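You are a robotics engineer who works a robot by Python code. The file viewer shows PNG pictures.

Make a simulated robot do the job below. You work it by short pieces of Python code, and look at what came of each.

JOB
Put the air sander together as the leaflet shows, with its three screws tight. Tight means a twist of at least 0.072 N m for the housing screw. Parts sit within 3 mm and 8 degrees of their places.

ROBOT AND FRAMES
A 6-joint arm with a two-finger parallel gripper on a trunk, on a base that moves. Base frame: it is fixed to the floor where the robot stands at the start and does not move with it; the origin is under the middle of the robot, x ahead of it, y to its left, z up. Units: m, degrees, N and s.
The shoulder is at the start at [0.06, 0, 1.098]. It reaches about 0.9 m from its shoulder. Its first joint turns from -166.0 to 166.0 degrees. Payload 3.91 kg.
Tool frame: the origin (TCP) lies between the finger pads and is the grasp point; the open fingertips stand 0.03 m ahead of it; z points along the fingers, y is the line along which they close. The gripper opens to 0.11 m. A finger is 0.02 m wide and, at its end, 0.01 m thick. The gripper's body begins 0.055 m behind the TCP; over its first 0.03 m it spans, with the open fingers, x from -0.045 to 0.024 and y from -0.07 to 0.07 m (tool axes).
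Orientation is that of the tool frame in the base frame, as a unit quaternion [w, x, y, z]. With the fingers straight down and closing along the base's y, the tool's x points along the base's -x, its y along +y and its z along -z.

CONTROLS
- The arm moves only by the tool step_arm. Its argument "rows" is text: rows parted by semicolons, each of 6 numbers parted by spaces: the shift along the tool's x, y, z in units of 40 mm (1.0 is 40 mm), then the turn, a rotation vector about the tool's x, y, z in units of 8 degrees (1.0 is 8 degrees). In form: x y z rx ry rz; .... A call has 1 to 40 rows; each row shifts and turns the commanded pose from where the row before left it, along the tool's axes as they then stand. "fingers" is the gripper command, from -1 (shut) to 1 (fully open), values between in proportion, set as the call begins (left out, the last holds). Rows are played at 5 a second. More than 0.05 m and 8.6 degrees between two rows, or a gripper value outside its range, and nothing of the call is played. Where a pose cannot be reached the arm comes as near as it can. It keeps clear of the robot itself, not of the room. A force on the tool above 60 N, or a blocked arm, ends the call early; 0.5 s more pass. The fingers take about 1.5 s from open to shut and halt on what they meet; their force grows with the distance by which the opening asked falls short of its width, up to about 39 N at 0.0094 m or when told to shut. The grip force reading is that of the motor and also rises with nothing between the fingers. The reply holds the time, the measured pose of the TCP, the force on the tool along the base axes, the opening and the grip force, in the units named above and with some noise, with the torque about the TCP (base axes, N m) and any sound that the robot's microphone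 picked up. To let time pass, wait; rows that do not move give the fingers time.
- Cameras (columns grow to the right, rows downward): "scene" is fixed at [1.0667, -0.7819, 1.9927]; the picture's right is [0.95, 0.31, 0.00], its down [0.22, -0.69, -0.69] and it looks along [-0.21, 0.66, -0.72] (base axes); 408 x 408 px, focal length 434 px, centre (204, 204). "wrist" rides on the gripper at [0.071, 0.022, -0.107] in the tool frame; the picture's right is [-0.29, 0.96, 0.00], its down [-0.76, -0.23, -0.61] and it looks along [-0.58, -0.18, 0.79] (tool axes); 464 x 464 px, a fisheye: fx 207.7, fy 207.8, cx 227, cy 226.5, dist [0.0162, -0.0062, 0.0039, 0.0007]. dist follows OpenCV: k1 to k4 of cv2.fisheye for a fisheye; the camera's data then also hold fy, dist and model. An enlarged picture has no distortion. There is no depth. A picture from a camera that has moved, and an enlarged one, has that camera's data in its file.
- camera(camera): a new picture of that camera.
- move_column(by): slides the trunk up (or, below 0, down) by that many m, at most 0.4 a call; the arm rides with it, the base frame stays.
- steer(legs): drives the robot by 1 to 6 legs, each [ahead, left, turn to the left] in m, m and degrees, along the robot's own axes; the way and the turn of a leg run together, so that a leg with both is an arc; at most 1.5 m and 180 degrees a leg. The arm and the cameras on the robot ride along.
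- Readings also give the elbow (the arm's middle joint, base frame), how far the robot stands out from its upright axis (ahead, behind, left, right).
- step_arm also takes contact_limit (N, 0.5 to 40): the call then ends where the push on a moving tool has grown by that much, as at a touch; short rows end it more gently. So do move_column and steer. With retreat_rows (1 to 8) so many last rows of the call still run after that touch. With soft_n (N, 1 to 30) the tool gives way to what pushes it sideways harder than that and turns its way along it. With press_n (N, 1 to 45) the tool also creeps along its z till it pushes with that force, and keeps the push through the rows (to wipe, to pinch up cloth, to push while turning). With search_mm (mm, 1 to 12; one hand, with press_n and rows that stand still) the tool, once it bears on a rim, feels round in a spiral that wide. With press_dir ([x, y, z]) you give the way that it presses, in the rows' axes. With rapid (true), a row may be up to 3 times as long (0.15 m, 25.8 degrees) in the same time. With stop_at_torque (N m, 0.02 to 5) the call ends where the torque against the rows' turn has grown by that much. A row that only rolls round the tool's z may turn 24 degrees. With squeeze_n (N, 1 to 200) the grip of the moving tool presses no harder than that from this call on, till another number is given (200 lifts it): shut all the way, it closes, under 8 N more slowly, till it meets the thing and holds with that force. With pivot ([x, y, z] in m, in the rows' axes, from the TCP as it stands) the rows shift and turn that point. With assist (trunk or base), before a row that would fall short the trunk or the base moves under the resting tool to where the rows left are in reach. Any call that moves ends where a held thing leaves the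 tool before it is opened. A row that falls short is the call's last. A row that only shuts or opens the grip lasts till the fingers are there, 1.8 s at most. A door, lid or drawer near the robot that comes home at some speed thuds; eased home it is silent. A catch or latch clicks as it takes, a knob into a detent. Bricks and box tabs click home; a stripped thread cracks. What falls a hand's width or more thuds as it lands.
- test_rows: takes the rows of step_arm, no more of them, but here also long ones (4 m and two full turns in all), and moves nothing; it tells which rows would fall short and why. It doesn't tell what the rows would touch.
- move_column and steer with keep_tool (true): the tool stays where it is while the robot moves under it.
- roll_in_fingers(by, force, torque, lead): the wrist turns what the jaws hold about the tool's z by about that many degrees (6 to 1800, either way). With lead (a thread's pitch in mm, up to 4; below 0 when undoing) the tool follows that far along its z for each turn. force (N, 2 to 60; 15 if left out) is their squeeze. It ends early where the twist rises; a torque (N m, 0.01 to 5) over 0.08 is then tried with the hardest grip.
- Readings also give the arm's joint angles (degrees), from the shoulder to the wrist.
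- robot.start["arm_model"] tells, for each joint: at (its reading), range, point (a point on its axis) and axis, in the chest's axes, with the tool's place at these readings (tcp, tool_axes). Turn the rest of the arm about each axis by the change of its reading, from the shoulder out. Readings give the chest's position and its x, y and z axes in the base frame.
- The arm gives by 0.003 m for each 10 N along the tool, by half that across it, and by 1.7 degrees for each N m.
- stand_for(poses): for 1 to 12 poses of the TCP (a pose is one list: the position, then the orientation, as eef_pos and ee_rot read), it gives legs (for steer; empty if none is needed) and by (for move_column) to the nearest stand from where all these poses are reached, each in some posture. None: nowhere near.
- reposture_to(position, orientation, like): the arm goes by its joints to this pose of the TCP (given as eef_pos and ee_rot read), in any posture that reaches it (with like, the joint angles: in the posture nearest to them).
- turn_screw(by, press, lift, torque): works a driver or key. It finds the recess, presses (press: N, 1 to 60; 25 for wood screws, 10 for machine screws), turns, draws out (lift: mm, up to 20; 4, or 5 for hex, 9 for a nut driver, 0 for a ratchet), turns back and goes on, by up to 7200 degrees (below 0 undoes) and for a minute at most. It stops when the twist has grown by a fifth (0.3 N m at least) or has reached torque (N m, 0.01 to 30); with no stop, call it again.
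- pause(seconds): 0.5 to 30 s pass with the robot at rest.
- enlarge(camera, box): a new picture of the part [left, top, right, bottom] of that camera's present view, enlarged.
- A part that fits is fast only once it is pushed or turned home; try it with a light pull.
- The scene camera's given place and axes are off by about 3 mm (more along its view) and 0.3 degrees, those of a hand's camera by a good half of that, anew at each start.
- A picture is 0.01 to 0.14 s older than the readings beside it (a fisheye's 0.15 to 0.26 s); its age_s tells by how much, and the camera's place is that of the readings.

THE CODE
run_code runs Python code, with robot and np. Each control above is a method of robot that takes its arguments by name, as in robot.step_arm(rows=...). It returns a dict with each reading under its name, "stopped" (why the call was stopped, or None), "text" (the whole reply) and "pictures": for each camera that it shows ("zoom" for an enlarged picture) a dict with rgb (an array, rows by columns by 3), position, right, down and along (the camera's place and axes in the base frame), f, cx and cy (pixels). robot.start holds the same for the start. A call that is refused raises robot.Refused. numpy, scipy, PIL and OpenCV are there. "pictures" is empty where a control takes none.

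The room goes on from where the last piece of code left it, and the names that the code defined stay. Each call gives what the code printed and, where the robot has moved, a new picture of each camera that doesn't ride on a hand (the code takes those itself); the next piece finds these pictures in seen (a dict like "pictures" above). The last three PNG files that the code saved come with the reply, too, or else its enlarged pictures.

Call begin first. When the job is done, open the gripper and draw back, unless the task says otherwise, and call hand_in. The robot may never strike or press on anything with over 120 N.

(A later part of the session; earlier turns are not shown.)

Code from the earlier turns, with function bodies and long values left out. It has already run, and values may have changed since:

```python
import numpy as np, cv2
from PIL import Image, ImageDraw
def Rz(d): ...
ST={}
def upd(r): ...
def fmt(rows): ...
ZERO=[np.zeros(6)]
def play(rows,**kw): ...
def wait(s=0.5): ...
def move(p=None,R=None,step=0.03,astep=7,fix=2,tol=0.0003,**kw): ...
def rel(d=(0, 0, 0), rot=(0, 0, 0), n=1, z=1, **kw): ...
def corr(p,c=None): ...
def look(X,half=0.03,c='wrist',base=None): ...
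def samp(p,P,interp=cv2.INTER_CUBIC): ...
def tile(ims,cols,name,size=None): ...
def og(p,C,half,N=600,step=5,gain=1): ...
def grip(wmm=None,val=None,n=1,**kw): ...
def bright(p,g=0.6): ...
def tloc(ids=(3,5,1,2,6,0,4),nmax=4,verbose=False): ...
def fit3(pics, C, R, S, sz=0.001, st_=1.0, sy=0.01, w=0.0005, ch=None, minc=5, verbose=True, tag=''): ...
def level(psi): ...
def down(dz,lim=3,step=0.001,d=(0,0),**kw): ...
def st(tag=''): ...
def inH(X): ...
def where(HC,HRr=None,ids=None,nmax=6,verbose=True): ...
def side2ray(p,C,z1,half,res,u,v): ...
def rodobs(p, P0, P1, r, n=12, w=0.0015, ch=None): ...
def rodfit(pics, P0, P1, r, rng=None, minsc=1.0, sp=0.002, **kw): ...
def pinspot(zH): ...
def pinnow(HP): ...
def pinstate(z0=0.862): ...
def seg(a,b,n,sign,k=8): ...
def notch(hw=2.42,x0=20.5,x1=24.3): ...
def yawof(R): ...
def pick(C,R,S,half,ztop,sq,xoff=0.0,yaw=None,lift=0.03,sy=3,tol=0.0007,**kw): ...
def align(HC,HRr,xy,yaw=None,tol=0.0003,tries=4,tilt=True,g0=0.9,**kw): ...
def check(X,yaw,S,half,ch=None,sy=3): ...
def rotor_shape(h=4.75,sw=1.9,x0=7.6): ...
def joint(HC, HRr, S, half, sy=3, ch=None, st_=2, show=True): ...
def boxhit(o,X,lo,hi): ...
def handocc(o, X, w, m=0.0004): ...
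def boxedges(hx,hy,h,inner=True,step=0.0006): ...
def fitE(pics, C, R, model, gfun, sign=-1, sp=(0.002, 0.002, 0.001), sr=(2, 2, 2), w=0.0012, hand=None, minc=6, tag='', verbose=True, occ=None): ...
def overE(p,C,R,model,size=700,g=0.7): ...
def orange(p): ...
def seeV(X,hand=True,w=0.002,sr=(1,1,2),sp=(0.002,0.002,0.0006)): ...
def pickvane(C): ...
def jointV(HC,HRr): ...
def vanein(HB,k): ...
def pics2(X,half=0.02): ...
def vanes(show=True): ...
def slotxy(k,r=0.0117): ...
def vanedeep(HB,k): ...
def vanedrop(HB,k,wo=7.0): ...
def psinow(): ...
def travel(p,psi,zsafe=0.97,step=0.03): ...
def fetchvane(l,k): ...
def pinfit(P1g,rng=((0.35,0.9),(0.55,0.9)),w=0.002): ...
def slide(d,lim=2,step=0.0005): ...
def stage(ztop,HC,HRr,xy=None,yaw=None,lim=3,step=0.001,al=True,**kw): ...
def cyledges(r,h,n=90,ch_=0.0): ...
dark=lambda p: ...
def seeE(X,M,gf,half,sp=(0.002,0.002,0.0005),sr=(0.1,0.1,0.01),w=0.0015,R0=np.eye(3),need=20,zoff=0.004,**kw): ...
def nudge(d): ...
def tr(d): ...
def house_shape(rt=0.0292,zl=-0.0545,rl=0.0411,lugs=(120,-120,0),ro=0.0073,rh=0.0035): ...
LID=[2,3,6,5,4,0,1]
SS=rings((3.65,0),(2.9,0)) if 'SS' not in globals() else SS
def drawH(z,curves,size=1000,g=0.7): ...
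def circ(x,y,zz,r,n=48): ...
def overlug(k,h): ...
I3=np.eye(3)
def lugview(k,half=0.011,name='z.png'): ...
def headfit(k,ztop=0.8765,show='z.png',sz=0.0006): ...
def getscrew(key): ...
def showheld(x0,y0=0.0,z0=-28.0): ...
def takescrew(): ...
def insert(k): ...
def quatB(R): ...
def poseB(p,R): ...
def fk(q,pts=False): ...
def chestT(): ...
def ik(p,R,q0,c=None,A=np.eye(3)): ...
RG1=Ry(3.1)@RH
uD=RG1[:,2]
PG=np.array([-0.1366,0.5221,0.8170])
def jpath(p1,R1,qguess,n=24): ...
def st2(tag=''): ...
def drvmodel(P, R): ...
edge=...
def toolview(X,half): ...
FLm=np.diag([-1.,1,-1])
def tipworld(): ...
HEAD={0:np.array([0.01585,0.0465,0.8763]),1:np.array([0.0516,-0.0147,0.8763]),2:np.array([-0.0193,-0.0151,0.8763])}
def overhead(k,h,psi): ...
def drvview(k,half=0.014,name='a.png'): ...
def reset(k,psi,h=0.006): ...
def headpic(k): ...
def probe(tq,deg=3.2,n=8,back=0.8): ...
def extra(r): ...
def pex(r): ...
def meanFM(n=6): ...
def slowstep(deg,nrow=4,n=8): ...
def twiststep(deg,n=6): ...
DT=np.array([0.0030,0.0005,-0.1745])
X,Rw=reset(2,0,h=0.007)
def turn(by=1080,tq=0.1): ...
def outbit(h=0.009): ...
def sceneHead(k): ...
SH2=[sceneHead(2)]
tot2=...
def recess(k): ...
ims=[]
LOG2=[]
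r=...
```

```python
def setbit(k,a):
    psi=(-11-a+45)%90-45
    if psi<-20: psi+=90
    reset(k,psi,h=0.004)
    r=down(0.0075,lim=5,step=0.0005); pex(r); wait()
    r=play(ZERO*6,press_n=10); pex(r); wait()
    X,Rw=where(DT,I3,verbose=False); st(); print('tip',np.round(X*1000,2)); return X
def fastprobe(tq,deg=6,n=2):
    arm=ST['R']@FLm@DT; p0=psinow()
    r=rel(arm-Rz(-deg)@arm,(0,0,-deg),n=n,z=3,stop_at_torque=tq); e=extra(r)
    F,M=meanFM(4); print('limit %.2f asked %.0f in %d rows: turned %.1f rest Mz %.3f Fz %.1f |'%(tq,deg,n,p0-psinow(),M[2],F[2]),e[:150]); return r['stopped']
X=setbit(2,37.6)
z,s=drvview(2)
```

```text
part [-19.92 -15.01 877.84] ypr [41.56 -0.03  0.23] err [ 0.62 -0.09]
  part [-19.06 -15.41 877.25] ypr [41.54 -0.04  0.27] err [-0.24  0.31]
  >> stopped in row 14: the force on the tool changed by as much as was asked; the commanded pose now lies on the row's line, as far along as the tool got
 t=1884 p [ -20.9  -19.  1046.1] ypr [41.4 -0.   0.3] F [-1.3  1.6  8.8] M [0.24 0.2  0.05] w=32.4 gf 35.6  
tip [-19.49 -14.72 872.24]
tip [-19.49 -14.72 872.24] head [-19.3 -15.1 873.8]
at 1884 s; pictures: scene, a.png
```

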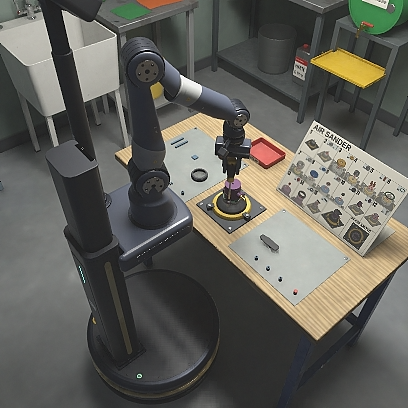

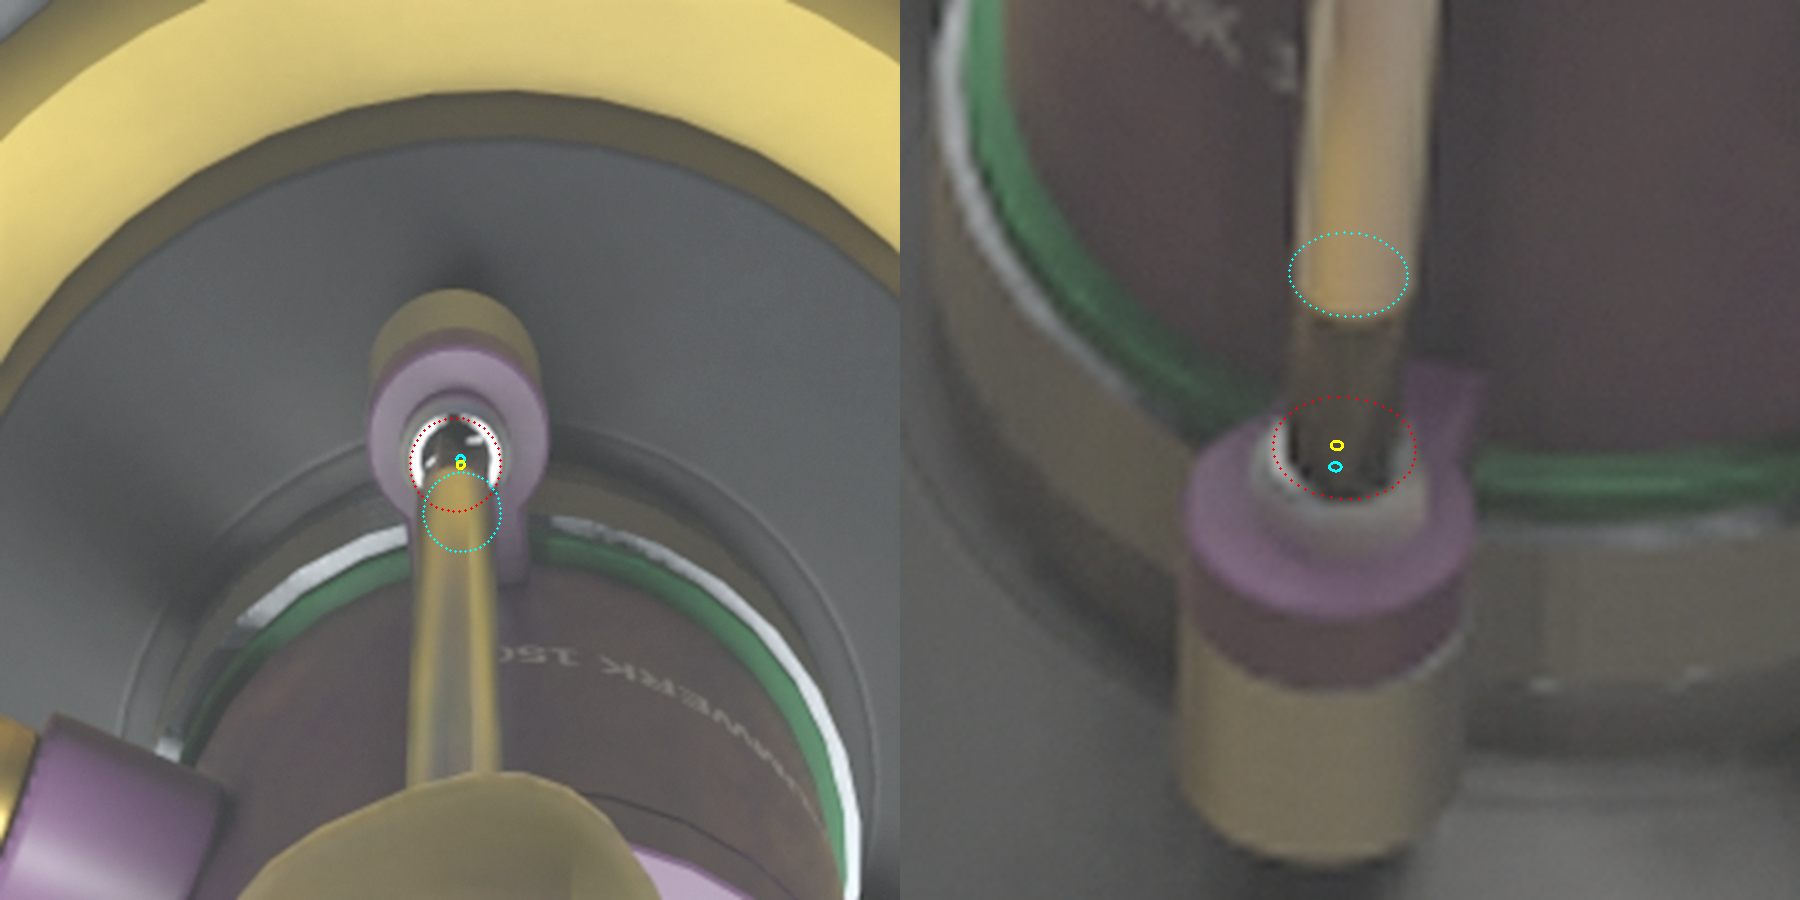

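```python
for tq in (0.08,0.10,0.13):
    s_=fastprobe(tq)
```

```text
limit 0.08 asked 6 in 2 rows: turned 6.1 rest Mz 0.045 Fz 8.6 | 
limit 0.10 asked 6 in 2 rows: turned 1.8 rest Mz 0.007 Fz 0.4 | stopped in row 3: the torque grew by the amount asked; the commanded pose is now the measured one
limit 0.13 asked 6 in 2 rows: turned 6.0 rest Mz 0.030 Fz 0.6 |
at 1894 s; pictures: scene
```

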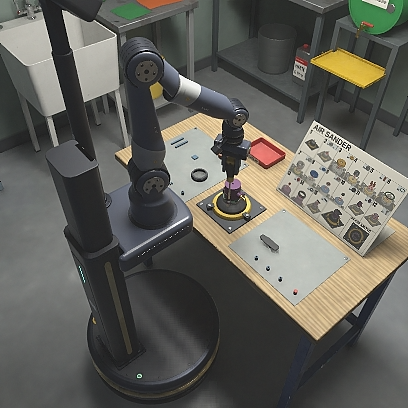

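```python
for tq in (0.10,0.12):
    r=play(ZERO*6,press_n=10); pex(r); F,M=meanFM(6); print('start',np.round(F,1),np.round(M,3))
    s_=fastprobe(tq)
outbit(0.009); reset(2,0,h=0.0095); a,im=recess(2); tile([im,sceneHead(2)],2,'c.png',500)
```

```text
start [-0.8 -0.3  8.8] [-0.02   0.107  0.02 ]
limit 0.10 asked 6 in 2 rows: turned 3.2 rest Mz 0.020 Fz 0.4 | stopped in row 3: the torque grew by the amount asked; the commanded pose is now the measured one
start [-1.1  0.2  8.7] [0.019 0.161 0.062]
limit 0.12 asked 6 in 2 rows: turned 5.9 rest Mz 0.030 Fz 8.7 | 
  part [-19.38 -15.45 882.97] ypr [ 0.23 -0.    0.09] err [0.08 0.35]
  recess 2 at 61.7 deg (strength 115) [-19.53 -15.11 873.83]
at 1915 s; pictures: scene, c.png
```

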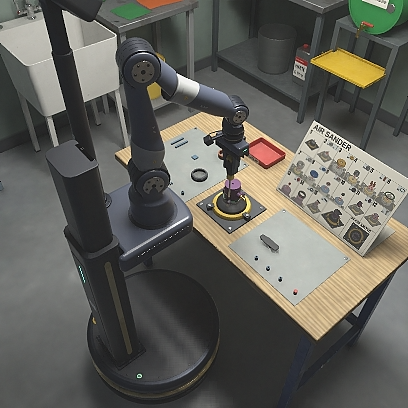

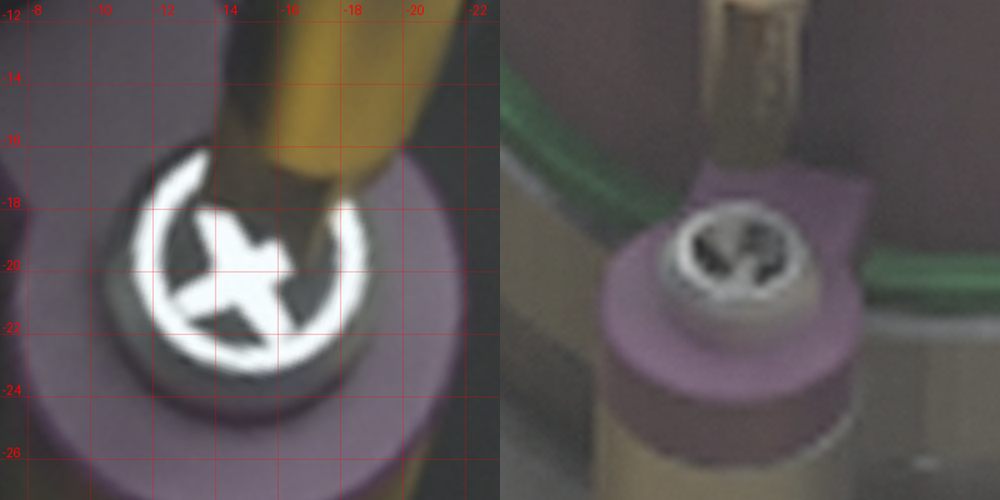

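```python
DT=np.array([0.0024,0.0003,-0.1745])
r=down(-0.066,lim=6,step=0.006); wait(); st()
travel(overhead(1,0.075,90),90,zsafe=1.122); wait(1); st()
X,Rw=align(DT,I3,HEAD[1],tilt=False,tol=0.0007)
r=down(X[2]-HEAD[1][2]-0.012,lim=3,step=0.004); wait(1); st(str(r['stopped'])[:20])
X,Rw=reset(1,90,h=0.007); print(ST['r']['joint angles'])
z,s=drvview(1)
```

```text
t=1918 p [ -21.7  -16.5 1122.7] ypr [0.4 0.1 0.1] F [-0.1  0.1 -0.8] M [-0.01  0.03  0.01] w=32.4 gf 35.0  
 t=1924 p [  51.1  -18.1 1126. ] ypr [90.2  0.  -0. ] F [ 0.2  0.1 -0.9] M [ 0.02 -0.03  0.01] w=32.4 gf 35.1  
  part [ 50.56 -13.68 951.79] ypr [90.35  0.04 -0.  ] err [ 1.04 -1.02]
  part [ 52.25 -14.75 951.31] ypr [90.35  0.05  0.02] err [-0.65  0.05]
None t=1930 p [  53.4  -18.2 1064.4] ypr [90.2  0.  -0. ] F [ 0.2  0.  -0.8] M [ 0.01  0.01 -0.01] w=32.4 gf 35.1  
  part [ 52.1  -15.08 883.44] ypr [89.85  0.03 -0.  ] err [-0.5   0.38]
  part [ 51.46 -14.56 883.32] ypr [89.85  0.07 -0.07] err [ 0.14 -0.14]
[15.1, 16.0, 0.0, 103.7, 0.0, 60.3, -105.2]
tip [ 51.46 -14.56 883.31] head [ 51.6 -14.7 876.3]
at 1933 s; pictures: scene, a.png
```

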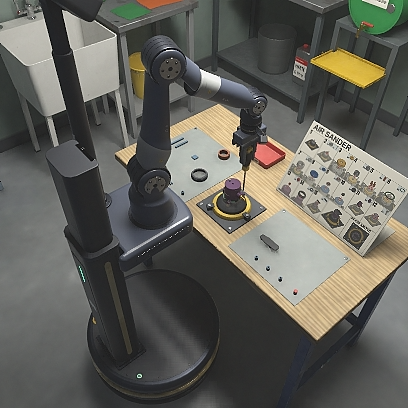

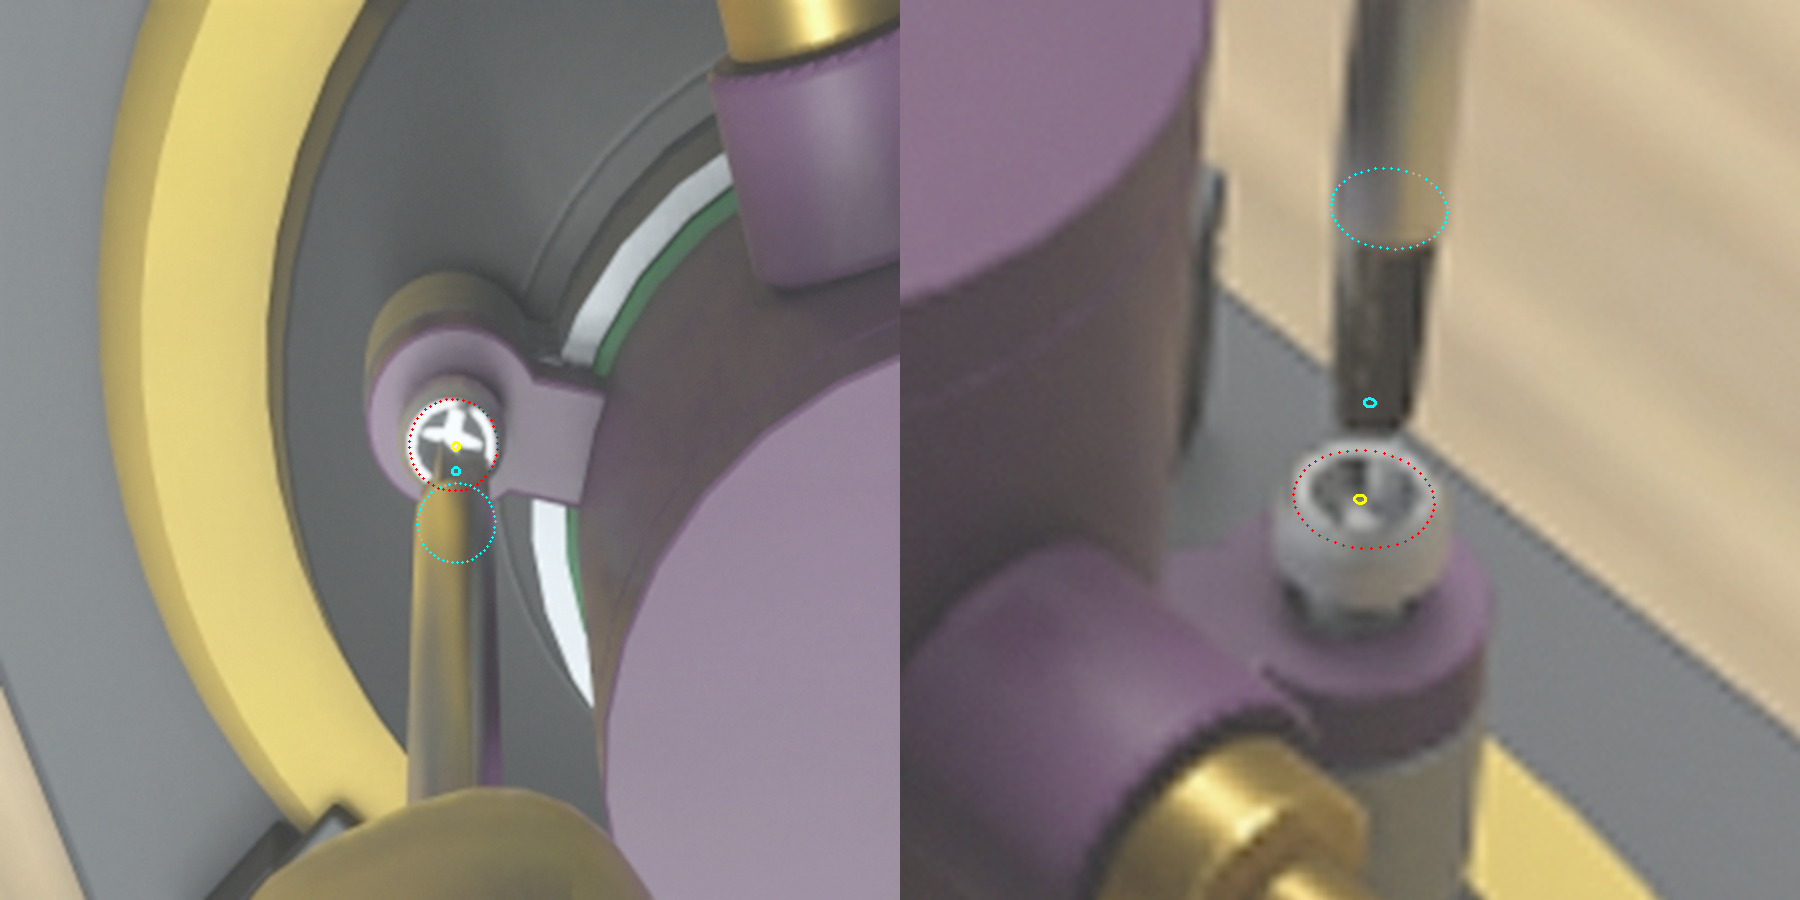

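```python
SH1=[sceneHead(1)]; tot1=0
for i in range(4):
    r=turn(540,0.10); tot1+=r['turned']; SH1.append(sceneHead(1))
    if r['stopped'] or extra(r).count('|')>0: break
    HEAD[1][2]=max(0.8738,0.8763-0.0007*tot1/360); outbit(0.004); reset(1,90)
print(tot1); HEAD[1][2]=0.8738
outbit(0.009); reset(1,90,h=0.0105); a1,im=recess(1); SH1.append(im); tile(SH1,5,'c.png',390)
```

```text
>> turned: 538.0
 t=1976 p [  51.6  -15.5 1050.8] ypr [-117.5   -0.3    0.7] F [ 0.5 -0.  -0.6] M [ 0.02 -0.03  0.  ] w=32.4 gf 34.7  
  part [ 50.34 -14.44 881.11] ypr [171.46  -0.73   0.76] err [ 1.26 -0.26]
  part [ 51.65 -15.   881.42] ypr [171.46  -0.68   0.78] err [-0.05  0.3 ]
  >> turned: 539.0
 t=2028 p [  50.1  -14.3 1049.9] ypr [-17.6   0.5   0.3] F [ 0.2 -0.1 -0.6] M [ 0.02 -0.01 -0.04] w=32.5 gf 34.3  
  part [ 50.79 -14.05 878.47] ypr [89.92  0.35 -0.27] err [ 0.81 -0.65]
  part [ 50.76 -14.38 879.37] ypr [89.9   0.28 -0.15] err [ 0.84 -0.32]
  part [ 51.56 -14.32 878.72] ypr [89.91  0.32 -0.2 ] err [ 0.04 -0.38]
  >> turned: 433.0 | stopped: the twist has grown
 t=2071 p [  50.4  -17.8 1047.1] ypr [-12.5   0.5   0.6] F [0.5 0.1 1.1] M [0.13 0.01 0.  ] w=32.5 gf 34.8  
1510.0
  part [ 51.58 -13.74 884.26] ypr [90.23 -0.05 -0.25] err [ 0.02 -0.96]
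  part [ 51.88 -14.1  884.22] ypr [90.23 -0.05 -0.25] err [-0.28 -0.6 ]
  part [ 52.07 -14.3  884.23] ypr [90.23 -0.04 -0.29] err [-0.47 -0.4 ]
  part [ 51.55 -15.39 884.33] ypr [90.22 -0.1  -0.24] err [0.05 0.69]
  recess 1 at 3.4 deg (strength 113) [ 51.55 -14.89 873.85]
at 2083 s; pictures: scene, c.png
```

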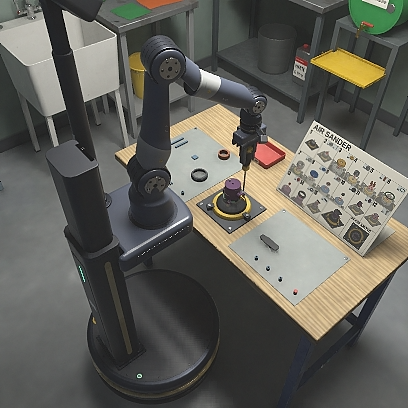

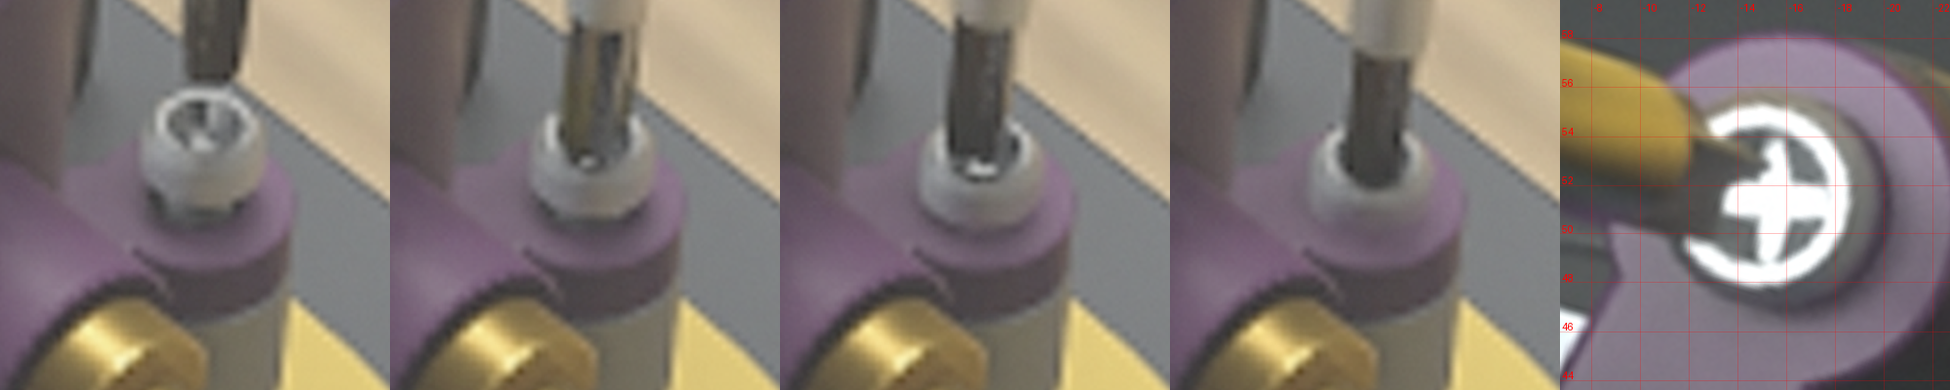

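```python
def probe2(tq,deg=6,n=2):
    r=play(ZERO*6,press_n=10); pex(r); F,M=meanFM(6); print('start Mz %.3f'%M[2],np.round(F,1),end='  ')
    return fastprobe(tq,deg,n)
X=setbit(1,a1)
for tq in (0.08,0.10,0.10,0.12):
    s_=probe2(tq)
outbit(0.009); reset(1,90,h=0.0105); a1b,im=recess(1); tile([im,sceneHead(1)],2,'c.png',500)
```

```text
part [ 52.52 -14.44 877.08] ypr [-14.36   0.07  -0.07] err [-0.92 -0.26]
  part [ 51.65 -14.11 876.73] ypr [-14.35   0.01  -0.09] err [-0.05 -0.59]
  >> stopped in row 15: the force on the tool changed by as much as was asked; the commanded pose now lies on the row's line, as far along as the tool got
 t=2096 p [  49.3  -15.8 1045.9] ypr [-14.4   0.1  -0.1] F [-1.2 -0.2 10.5] M [0.02 0.14 0.03] w=32.4 gf 35.1  
tip [ 52.   -14.88 872.22]
start Mz 0.028 [-0.4  0.2  7.8]  limit 0.08 asked 6 in 2 rows: turned 2.4 rest Mz 0.020 Fz 0.5 | stopped in row 3: the torque grew by the amount asked; the commanded pose is now the measured one
start Mz 0.010 [-0.8 -0.3  8.5]  limit 0.10 asked 6 in 2 rows: turned 5.7 rest Mz 0.022 Fz 10.8 | 
start Mz 0.042 [-0.7  0.5 10.9]  limit 0.10 asked 6 in 2 rows: turned 2.4 rest Mz -0.005 Fz 0.6 | stopped in row 3: the torque grew by the amount asked; the commanded pose is now the measured one
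start Mz 0.033 [-1.  -0.2  8.5]  limit 0.12 asked 6 in 2 rows: turned 5.6 rest Mz 0.030 Fz 10.9 | 
  part [ 51.45 -15.01 883.97] ypr [89.6  -0.2   0.21] err [0.15 0.31]
  recess 1 at 18.3 deg (strength 96) [ 51.61 -14.92 873.83]
at 2136 s; pictures: scene, c.png
```

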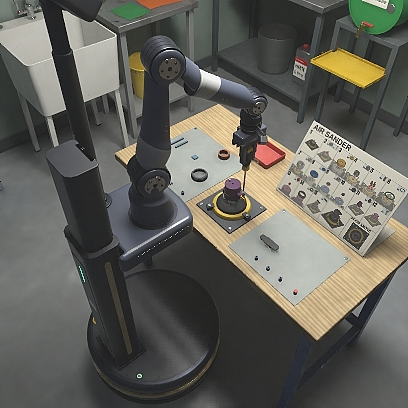

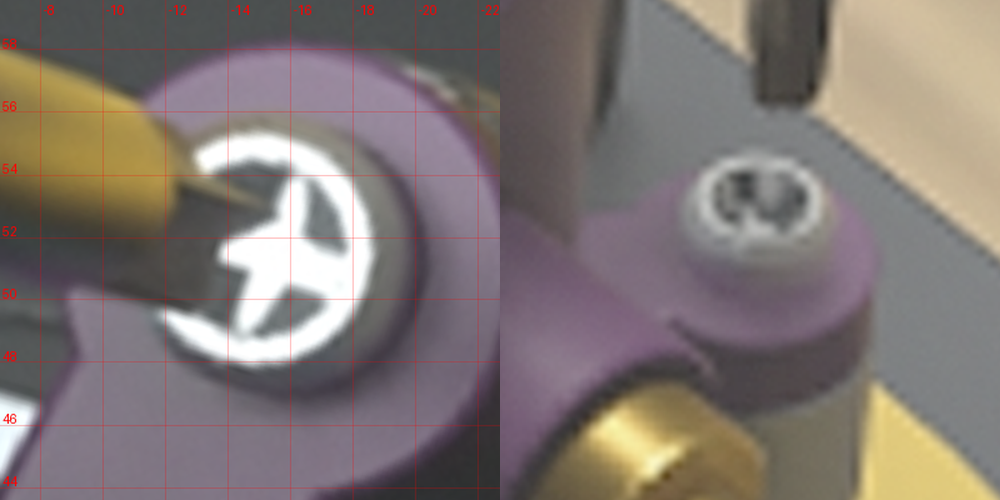

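```python
r=down(-0.066,lim=6,step=0.006); wait(); st()
HEAD[0][2]=0.8736
travel(overhead(0,0.078,0),0,zsafe=1.122); wait(1); st()
X,Rw=align(DT,I3,HEAD[0],tilt=False,tol=0.0007)
r=down(X[2]-HEAD[0][2]-0.013,lim=3,step=0.004); wait(1); st(str(r['stopped'])[:20])
reset(0,0,h=0.0105); a0,im0=recess(0)
X=setbit(0,a0); psi0=psinow()
for tq in (0.08,0.12,0.16):
    s_=probe2(tq,-6)
print('backed',psinow()-psi0)
```

```text
t=2140 p [  51.4  -18.3 1124.1] ypr [89.6 -0.3  0.2] F [ 0.2  0.  -0.7] M [ 0.    0.04 -0.01] w=32.4 gf 34.2  
 t=2145 p [  14.1   46.5 1125.2] ypr [-0.3  0.2 -0.3] F [ 0.3  0.2 -0.7] M [ 0.   -0.02  0.  ] w=32.4 gf 34.3  
  part [ 15.61  47.42 950.55] ypr [-0.16  0.03 -0.24] err [ 0.24 -0.92]
  part [ 15.51  46.7  950.61] ypr [-0.16  0.03 -0.25] err [ 0.34 -0.2 ]
None t=2151 p [  13.    46.7 1060.8] ypr [-0.3  0.2 -0.3] F [-0.1 -0.3 -0.7] M [ 0.02  0.02 -0.03] w=32.4 gf 34.2  
  part [ 16.46  46.06 883.63] ypr [0.21 0.12 0.14] err [-0.61  0.44]
  part [ 15.44  46.04 883.77] ypr [0.22 0.09 0.15] err [0.41 0.46]
  part [ 15.75  46.65 883.47] ypr [0.22 0.09 0.15] err [ 0.1  -0.15]
  recess 0 at 61.8 deg (strength 92) [ 15.81  46.73 873.65]
  part [ 16.31  46.66 877.31] ypr [17.18 -0.1  -0.23] err [-0.46 -0.16]
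  >> stopped in row 15: the force on the tool changed by as much as was asked; the commanded pose now lies on the row's line, as far along as the tool got
 t=2164 p [  14.2   43.9 1045.5] ypr [17.3 -0.1  0.3] F [-0.1  0.8  8.8] M [0.13 0.01 0.04] w=32.4 gf 34.7  
tip [ 16.61  46.96 872.16]
start Mz 0.028 [0.  0.5 8.3]  limit 0.08 asked -6 in 2 rows: turned -5.4 rest Mz -0.035 Fz 0.4 | stopped in row 5: the torque grew by the amount asked; the commanded pose is now the measured one
start Mz -0.035 [-0.1  0.1  8.8]  limit 0.12 asked -6 in 2 rows: turned -0.7 rest Mz -0.005 Fz 0.4 | stopped in row 2: the torque grew by the amount asked; the commanded pose is now the measured one
start Mz 0.017 [-0.6  0.   8.7]  limit 0.16 asked -6 in 2 rows: turned -2.4 rest Mz 0.005 Fz 0.4 | stopped in row 3: the torque grew by the amount asked; the commanded pose is now the measured one
backed 8.539623699948699
at 2187 s; pictures: scene, 5445_zoom.png, 5446_zoom.png, 5447_zoom.png
```

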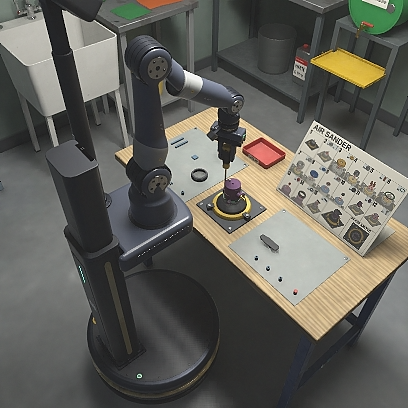

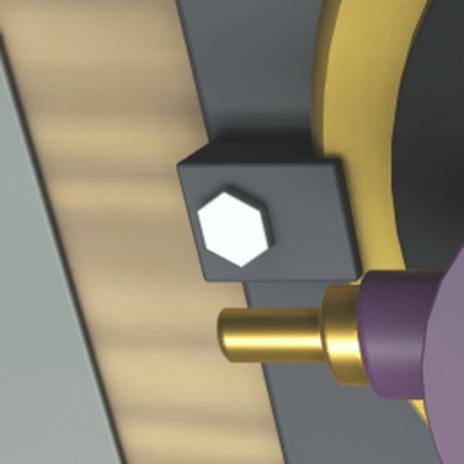

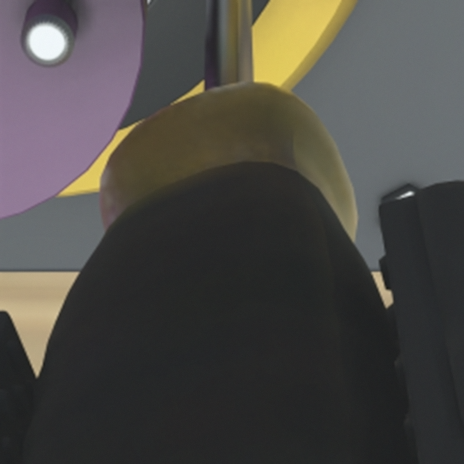

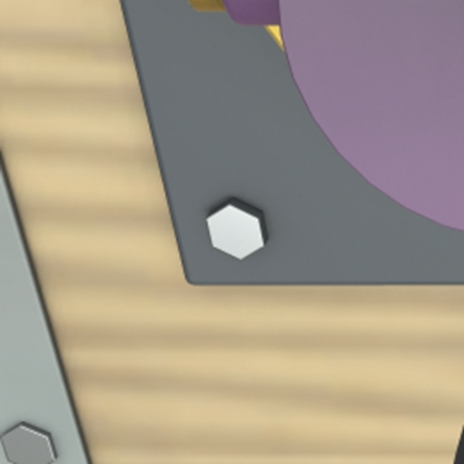

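```python
outbit(0.009); reset(0,0,h=0.0105); a0b,im0=recess(0)
def goto_screw(k,psi):
    X,Rw=where(DT,I3,verbose=False)
    r=down(X[2]-0.950,lim=6,step=0.006); wait()
    travel(overhead(k,0.078,psi),psi,zsafe=1.122); wait(1)
    X,Rw=align(DT,I3,HEAD[k],tilt=False,tol=0.0008)
    r=down(X[2]-HEAD[k][2]-0.013,lim=3,step=0.004); wait(1); st(str(r['stopped'])[:20])
    reset(k,psi,h=0.0105); return recess(k)
def snug(k,a,tq=0.13,maxdeg=30):
    X=setbit(k,a); p0=psinow(); hits=0
    if X[2]>0.8728: print('bit not in'); return
    while p0-psinow()<maxdeg-3 and hits<2:
        s_=probe2(tq); hits+=bool(s_)
    print('turned',p0-psinow(),'hits',hits)
a2,im=goto_screw(2,0)
snug(2,a2)
outbit(0.009); reset(2,0,h=0.0105); a2b,im2=recess(2); tile([im0,im,im2,sceneHead(2)],4,'c.png',450)
```

```text
part [ 15.8   46.73 884.48] ypr [ 0.12 -0.27  0.14] err [ 0.05 -0.23]
  recess 0 at 60.8 deg (strength 104) [ 15.86  46.69 873.59]
  part [-17.58 -14.71 951.97] ypr [-0.33  0.2   0.44] err [-1.72 -0.39]
  part [-19.09 -15.14 951.88] ypr [-0.33  0.19  0.48] err [-0.21  0.04]
None t=2206 p [ -20.8  -16.  1062.1] ypr [-0.4  0.1  0.3] F [ 0.2  0.2 -1. ] M [ 0.02 -0.01  0.02] w=32.0 gf 34.1  
  part [-19.29 -15.12 884.72] ypr [ 0.16 -0.2   0.11] err [-0.01  0.02]
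  recess 2 at 62.3 deg (strength 113) [-19.54 -15.08 873.8 ]
  part [-19.89 -14.38 877.37] ypr [16.38  0.05 -0.32] err [ 0.59 -0.72]
  part [-19.85 -15.72 877.13] ypr [16.38  0.1  -0.31] err [0.55 0.62]
  part [-18.93 -15.05 877.41] ypr [16.38  0.09 -0.33] err [-0.37 -0.05]
  >> stopped in row 13: the force on the tool changed by as much as was asked; the commanded pose now lies on the row's line, as far along as the tool got
 t=2218 p [ -22.   -15.2 1046.7] ypr [16.4 -0.2 -0.1] F [-0.   1.   8.7] M [ 0.14 -0.1   0.03] w=32.0 gf 33.8  
tip [-18.78 -14.85 872.89]
bit not in
  part [-18.49 -15.42 884.19] ypr [ 0.44 -0.1   0.06] err [-0.81  0.32]
  part [-19.73 -14.8  884.34] ypr [ 0.44 -0.12  0.01] err [ 0.43 -0.3 ]
  recess 2 at 61.8 deg (strength 111) [-19.54 -15.02 873.82]
at 2225 s; pictures: scene, c.png
```

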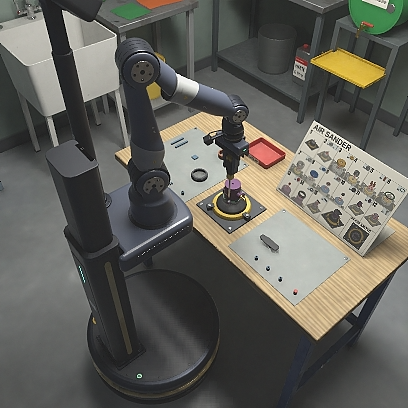

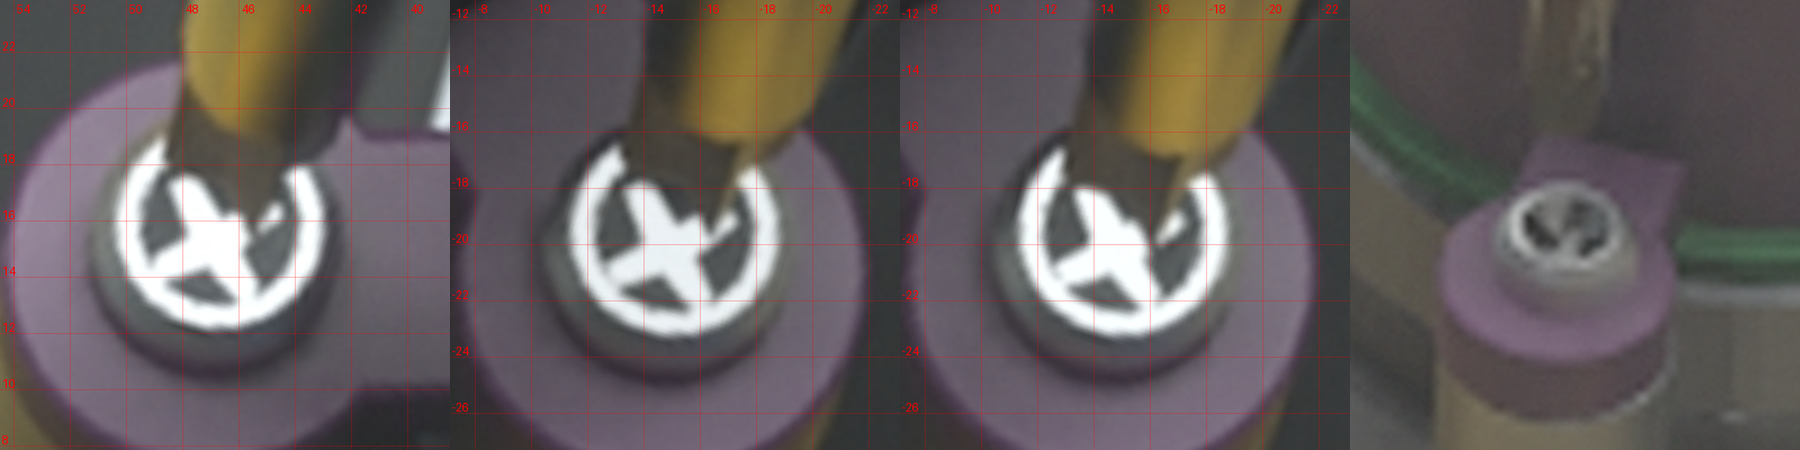

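```python
reset(2,0,h=0.007); z,s=drvview(2)
```

```text
part [-19.   -15.07 880.68] ypr [-0.06 -0.09  0.03] err [-0.3  -0.03]
tip [-19.   -15.07 880.68] head [-19.3 -15.1 873.8]
at 2227 s; pictures: scene, a.png
```

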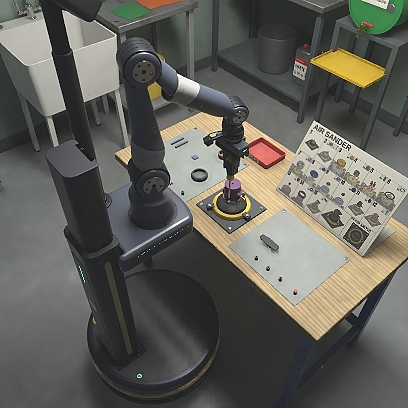

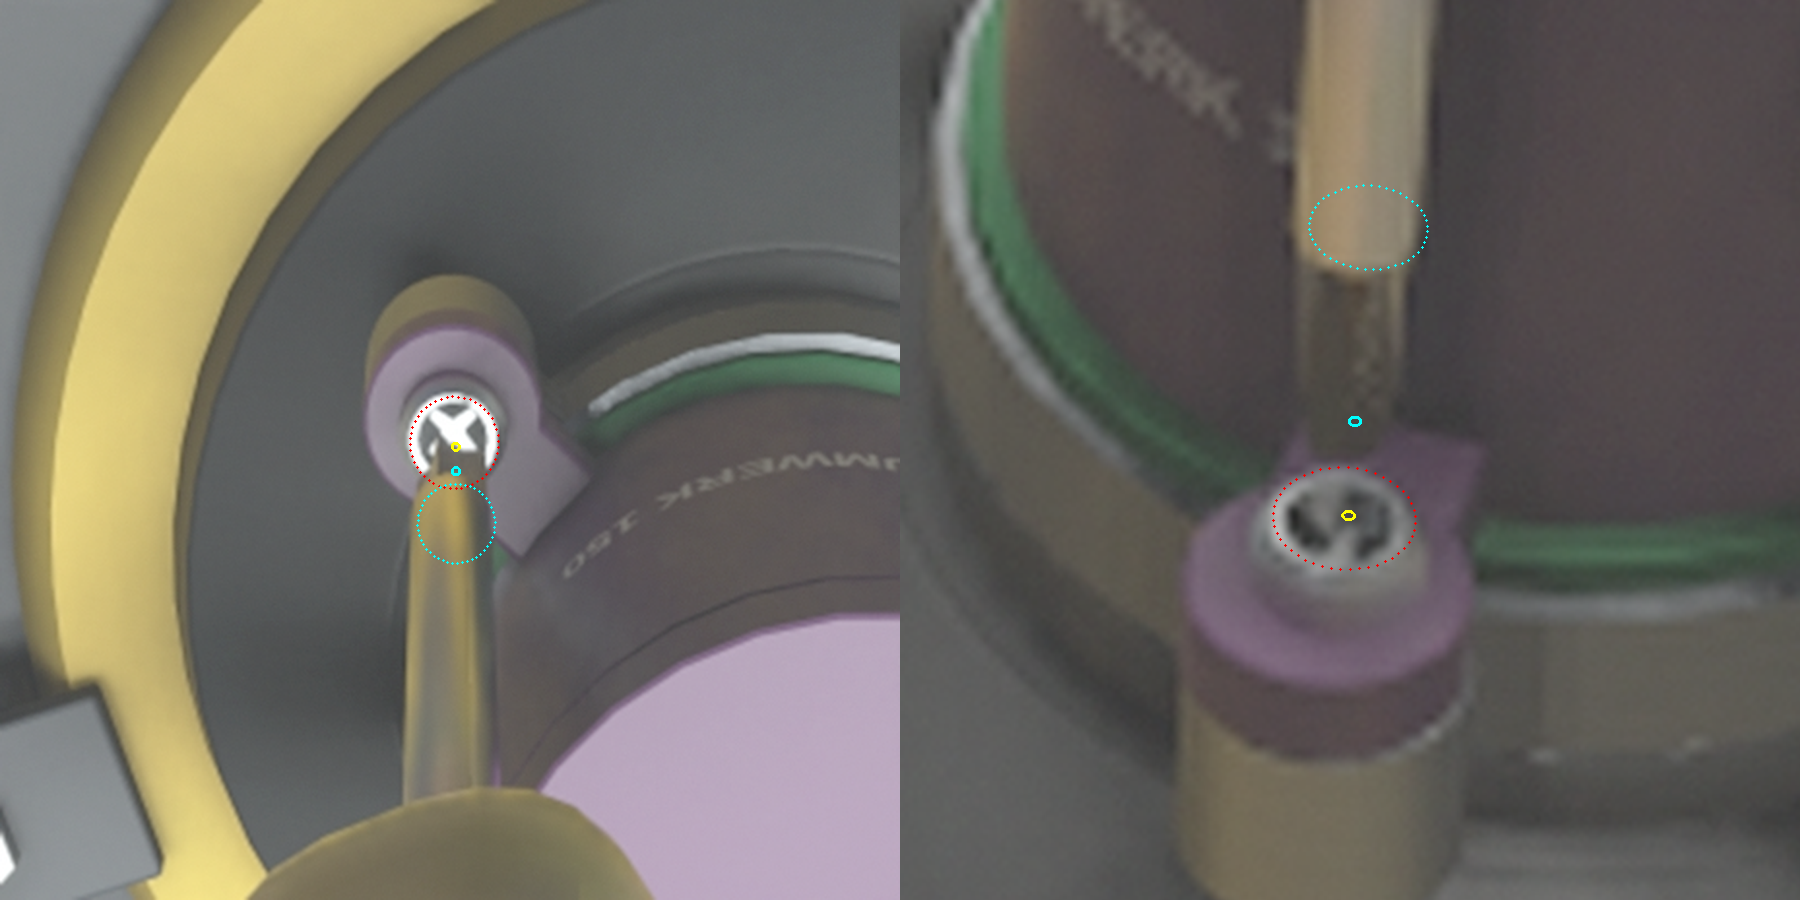

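```python
DT=np.array([0.0015,0.0002,-0.1747]); HEAD[2][:2]=[-0.01952,-0.01508]; HEAD[1][:2]=[0.0516,-0.0149]
reset(2,0,h=0.007)
r=turn(30,0.13); outbit(0.009); reset(2,0,h=0.0105); a2c,im2=recess(2)
a1c,im1=goto_screw(1,90); reset(1,90,h=0.007)
r=turn(30,0.13); outbit(0.009); 
if psinow()<-60: reset(1,0,h=0.0105)
reset(1,90,h=0.0105); a1d,im1b=recess(1)
tile([im2,im1,im1b,sceneHead(1)],4,'c.png',450)
```

```text
part [-19.8  -14.81 881.05] ypr [-0.06 -0.12 -0.01] err [ 0.28 -0.27]
  >> turned: 5.0 | stopped: the twist has grown
 t=2251 p [ -19.2  -13.5 1047.2] ypr [-75.2   0.3   0. ] F [-0.   0.1  0.3] M [-0.05 -0.01  0.  ] w=32.0 gf 33.8  
  part [-19.43 -16.04 884.77] ypr [-0.21  0.01 -0.21] err [-0.09  0.96]
  part [-19.42 -14.44 884.63] ypr [-0.21 -0.   -0.19] err [-0.1  -0.64]
  part [-19.58 -14.31 884.75] ypr [-0.21  0.   -0.19] err [ 0.06 -0.77]
  part [-19.51 -15.6  884.5 ] ypr [-0.21  0.   -0.23] err [-0.01  0.52]
  recess 2 at 69.7 deg (strength 141) [-19.53 -15.07 873.74]
  part [ 50.81 -12.12 951.99] ypr [90.17  0.25 -0.16] err [ 0.79 -2.78]
  part [ 51.7  -14.46 951.86] ypr [90.17  0.22 -0.14] err [-0.1  -0.44]
None t=2278 p [  52.1  -17.5 1062.2] ypr [90.2  0.1 -0. ] F [ 0.2  0.1 -0.7] M [-0.03  0.01  0.03] w=32.0 gf 34.1  
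  part [ 51.72 -15.04 884.8 ] ypr [90.17 -0.1   0.24] err [-0.12  0.14]
  recess 1 at 20.6 deg (strength 117) [ 51.62 -14.92 873.79]
  part [ 51.3  -15.09 880.25] ypr [89.67 -0.49 -0.08] err [0.3  0.19]
  >> turned: 5.0 | stopped: the twist has grown
 t=2300 p [  52.7  -14.3 1046.3] ypr [53.   0.5 -1. ] F [-0.1 -0.1  1.1] M [-0.05  0.05  0.01] w=32.0 gf 33.6  
  part [ 51.71 -14.4  884.31] ypr [89.94  0.16 -0.2 ] err [-0.11 -0.5 ]
  recess 1 at 32.3 deg (strength 121) [ 51.6  -14.87 873.77]
at 2306 s; pictures: scene, c.png
```

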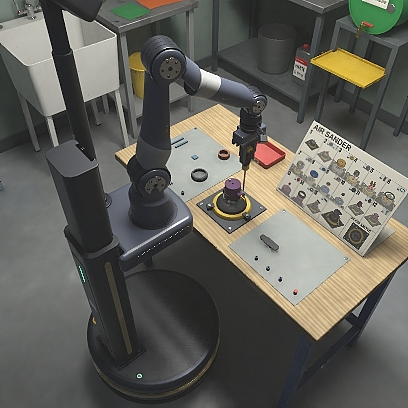

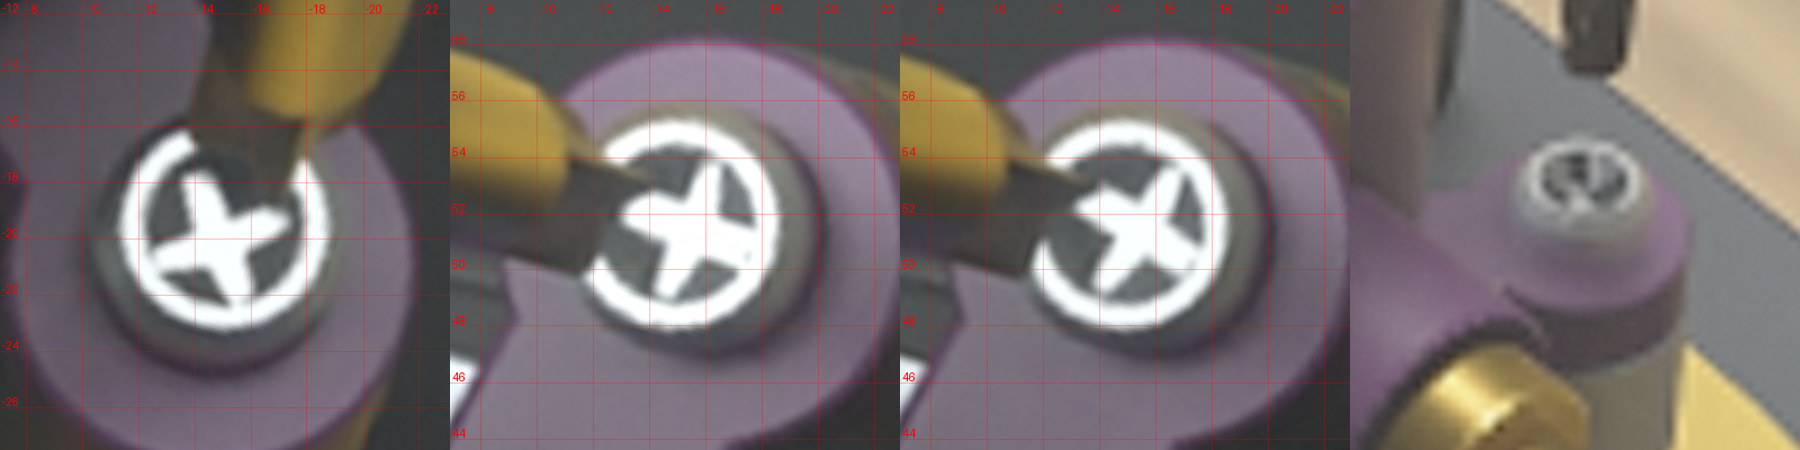

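```python
r=down(-0.068,lim=6,step=0.006); wait(); st()
travel([0.05,0.15,1.13],0,zsafe=1.125); travel([-0.10,0.42,1.12],0,zsafe=1.12); wait(); st()
rows,P,Rs,pts=jpath([-0.15,0.50,1.06],RG1,[-100,49,0,94,-80,93,-36],n=36)
print('lowest tip',min((P[i]+Rs[i][:,2]*0.175)[2] for i in range(37)), np.abs(np.array(rows)).max(0))
t=robot.test_rows(rows=fmt(rows))['text']; print(t)
if t.startswith('every row'):
    r=play(rows+ZERO); pex(r); wait(); st2()
    r=move(PG+[-0.002,0,0.03],RG1,fix=0,step=0.015); pex(r); wait(1); st2()
    z=corr(look(ST['p']+uD*0.04,0.07)); drawH(z,drvmodel(ST['p'],ST['R'])+[(edge,'magenta')],size=900,g=0.9).save('z.png')
```

```text
t=2310 p [  51.1  -16.8 1127.3] ypr [89.9  0.3 -0.2] F [-0.2  0.1 -0.9] M [ 0.03 -0.01  0.03] w=32.0 gf 33.7  
 t=2319 p [-100.1  418.2 1119.6] ypr [-0.2  0.1  0.2] F [-0.1  0.2 -1.1] M [ 0.03 -0.01  0.03] w=32.0 gf 34.0  
q0 [-62.  17.   0.  90.   0.  72.  62.] q1 [-100.   49.    0.   95.  -80.   93.  -36.] err 0.0
lowest tip 0.9143834379732001 [0.0852 0.1565 0.1797 0.3516 0.2369 0.5623]
every row is in reach
 t=2327 [-150.9  501.9 1059.6] dR [ 0.01 -0.05 -0.28] F [-0.   0.2 -1.9] w 0.032 33.8
 t=2331 [-139.1  522.1  845.9] dR [-0.09 -0.27  0.26] F [-0.1  0.2 -0.3] w 0.032 33.6
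at 2332 s; pictures: scene, z.png
```

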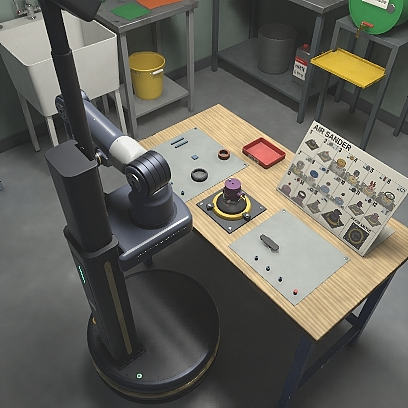

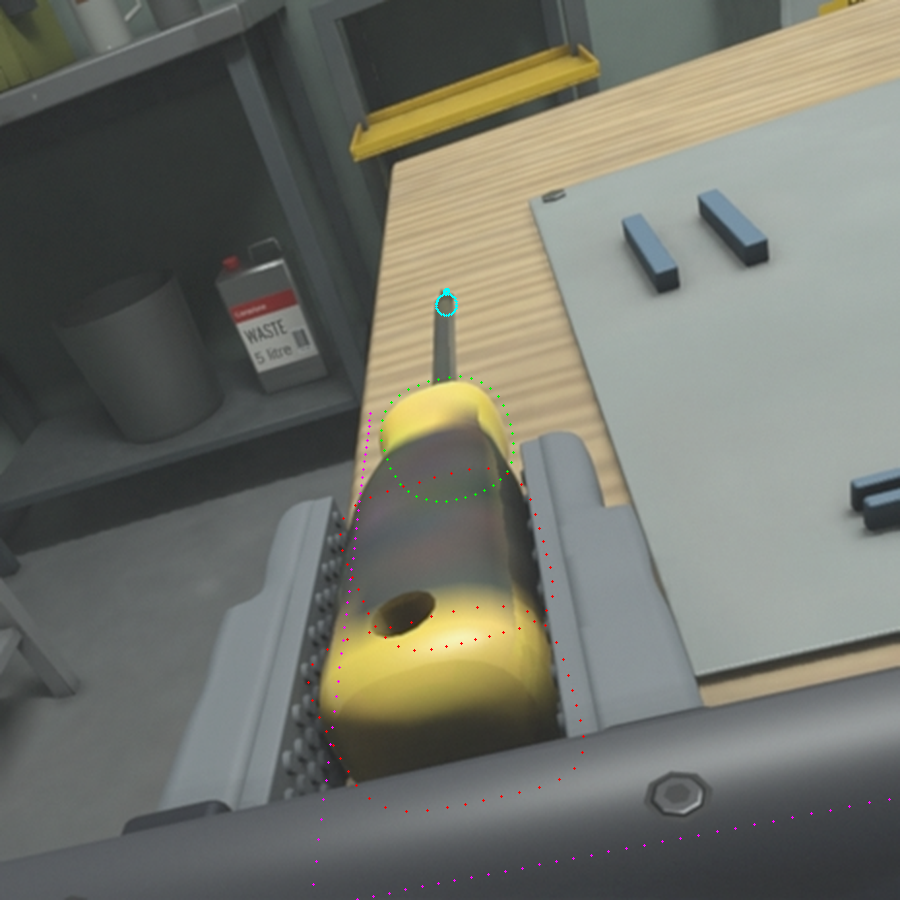

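```python
r=down(ST['p'][2]-0.822,lim=3,step=0.003); pex(r); wait(); st2()
r=down(ST['p'][2]-0.8135,lim=2.5,step=0.0005); pex(r); wait(); st2()
if ST['p'][2]>0.8195:
    r=down(ST['p'][2]-0.8135,lim=3,step=0.0005); pex(r); wait(); st2()
assert ST['p'][2]<0.8198
r=grip(56); pex(r); wait(1.5); st2()
z=corr(look(ST['p']+uD*0.04,0.07)); i1=drawH(z,drvmodel(PG,RG1),size=700,g=0.9)
r=rel(-uD*0.085+[0,0,0.003],n=12,contact_limit=4); pex(r); wait(1); st2()
z=corr(look(PG+uD*0.02,0.07)); tile([i1,drawH(z,drvmodel(PG,RG1),size=700,g=0.9)],2,'z.png',700)
```

```text
t=2334 [-140.8  521.7  822.2] dR [-0.13 -0.16  0.16] F [ 0.9 -0.1 -0.4] w 0.032 33.7
  >> stopped in row 11: the force on the tool changed by as much as was asked; the commanded pose now lies on the row's line, as far along as the tool got
 t=2337 [-138.7  521.6  817.9] dR [-0.09 -0.27  0.26] F [0.6 1.5 3.6] w 0.032 33.0
 t=2339 [-139.   521.5  817.8] dR [0.14 0.16 0.26] F [ 0.6 -0.1  0.7] w 0.0561 0.2
 t=2345 [-224.2  521.1  825.6] dR [ 0.2  -0.06  0.26] F [-0.2 -0.6  0.9] w 0.0561 0.1
at 2345 s; pictures: scene, z.png
```

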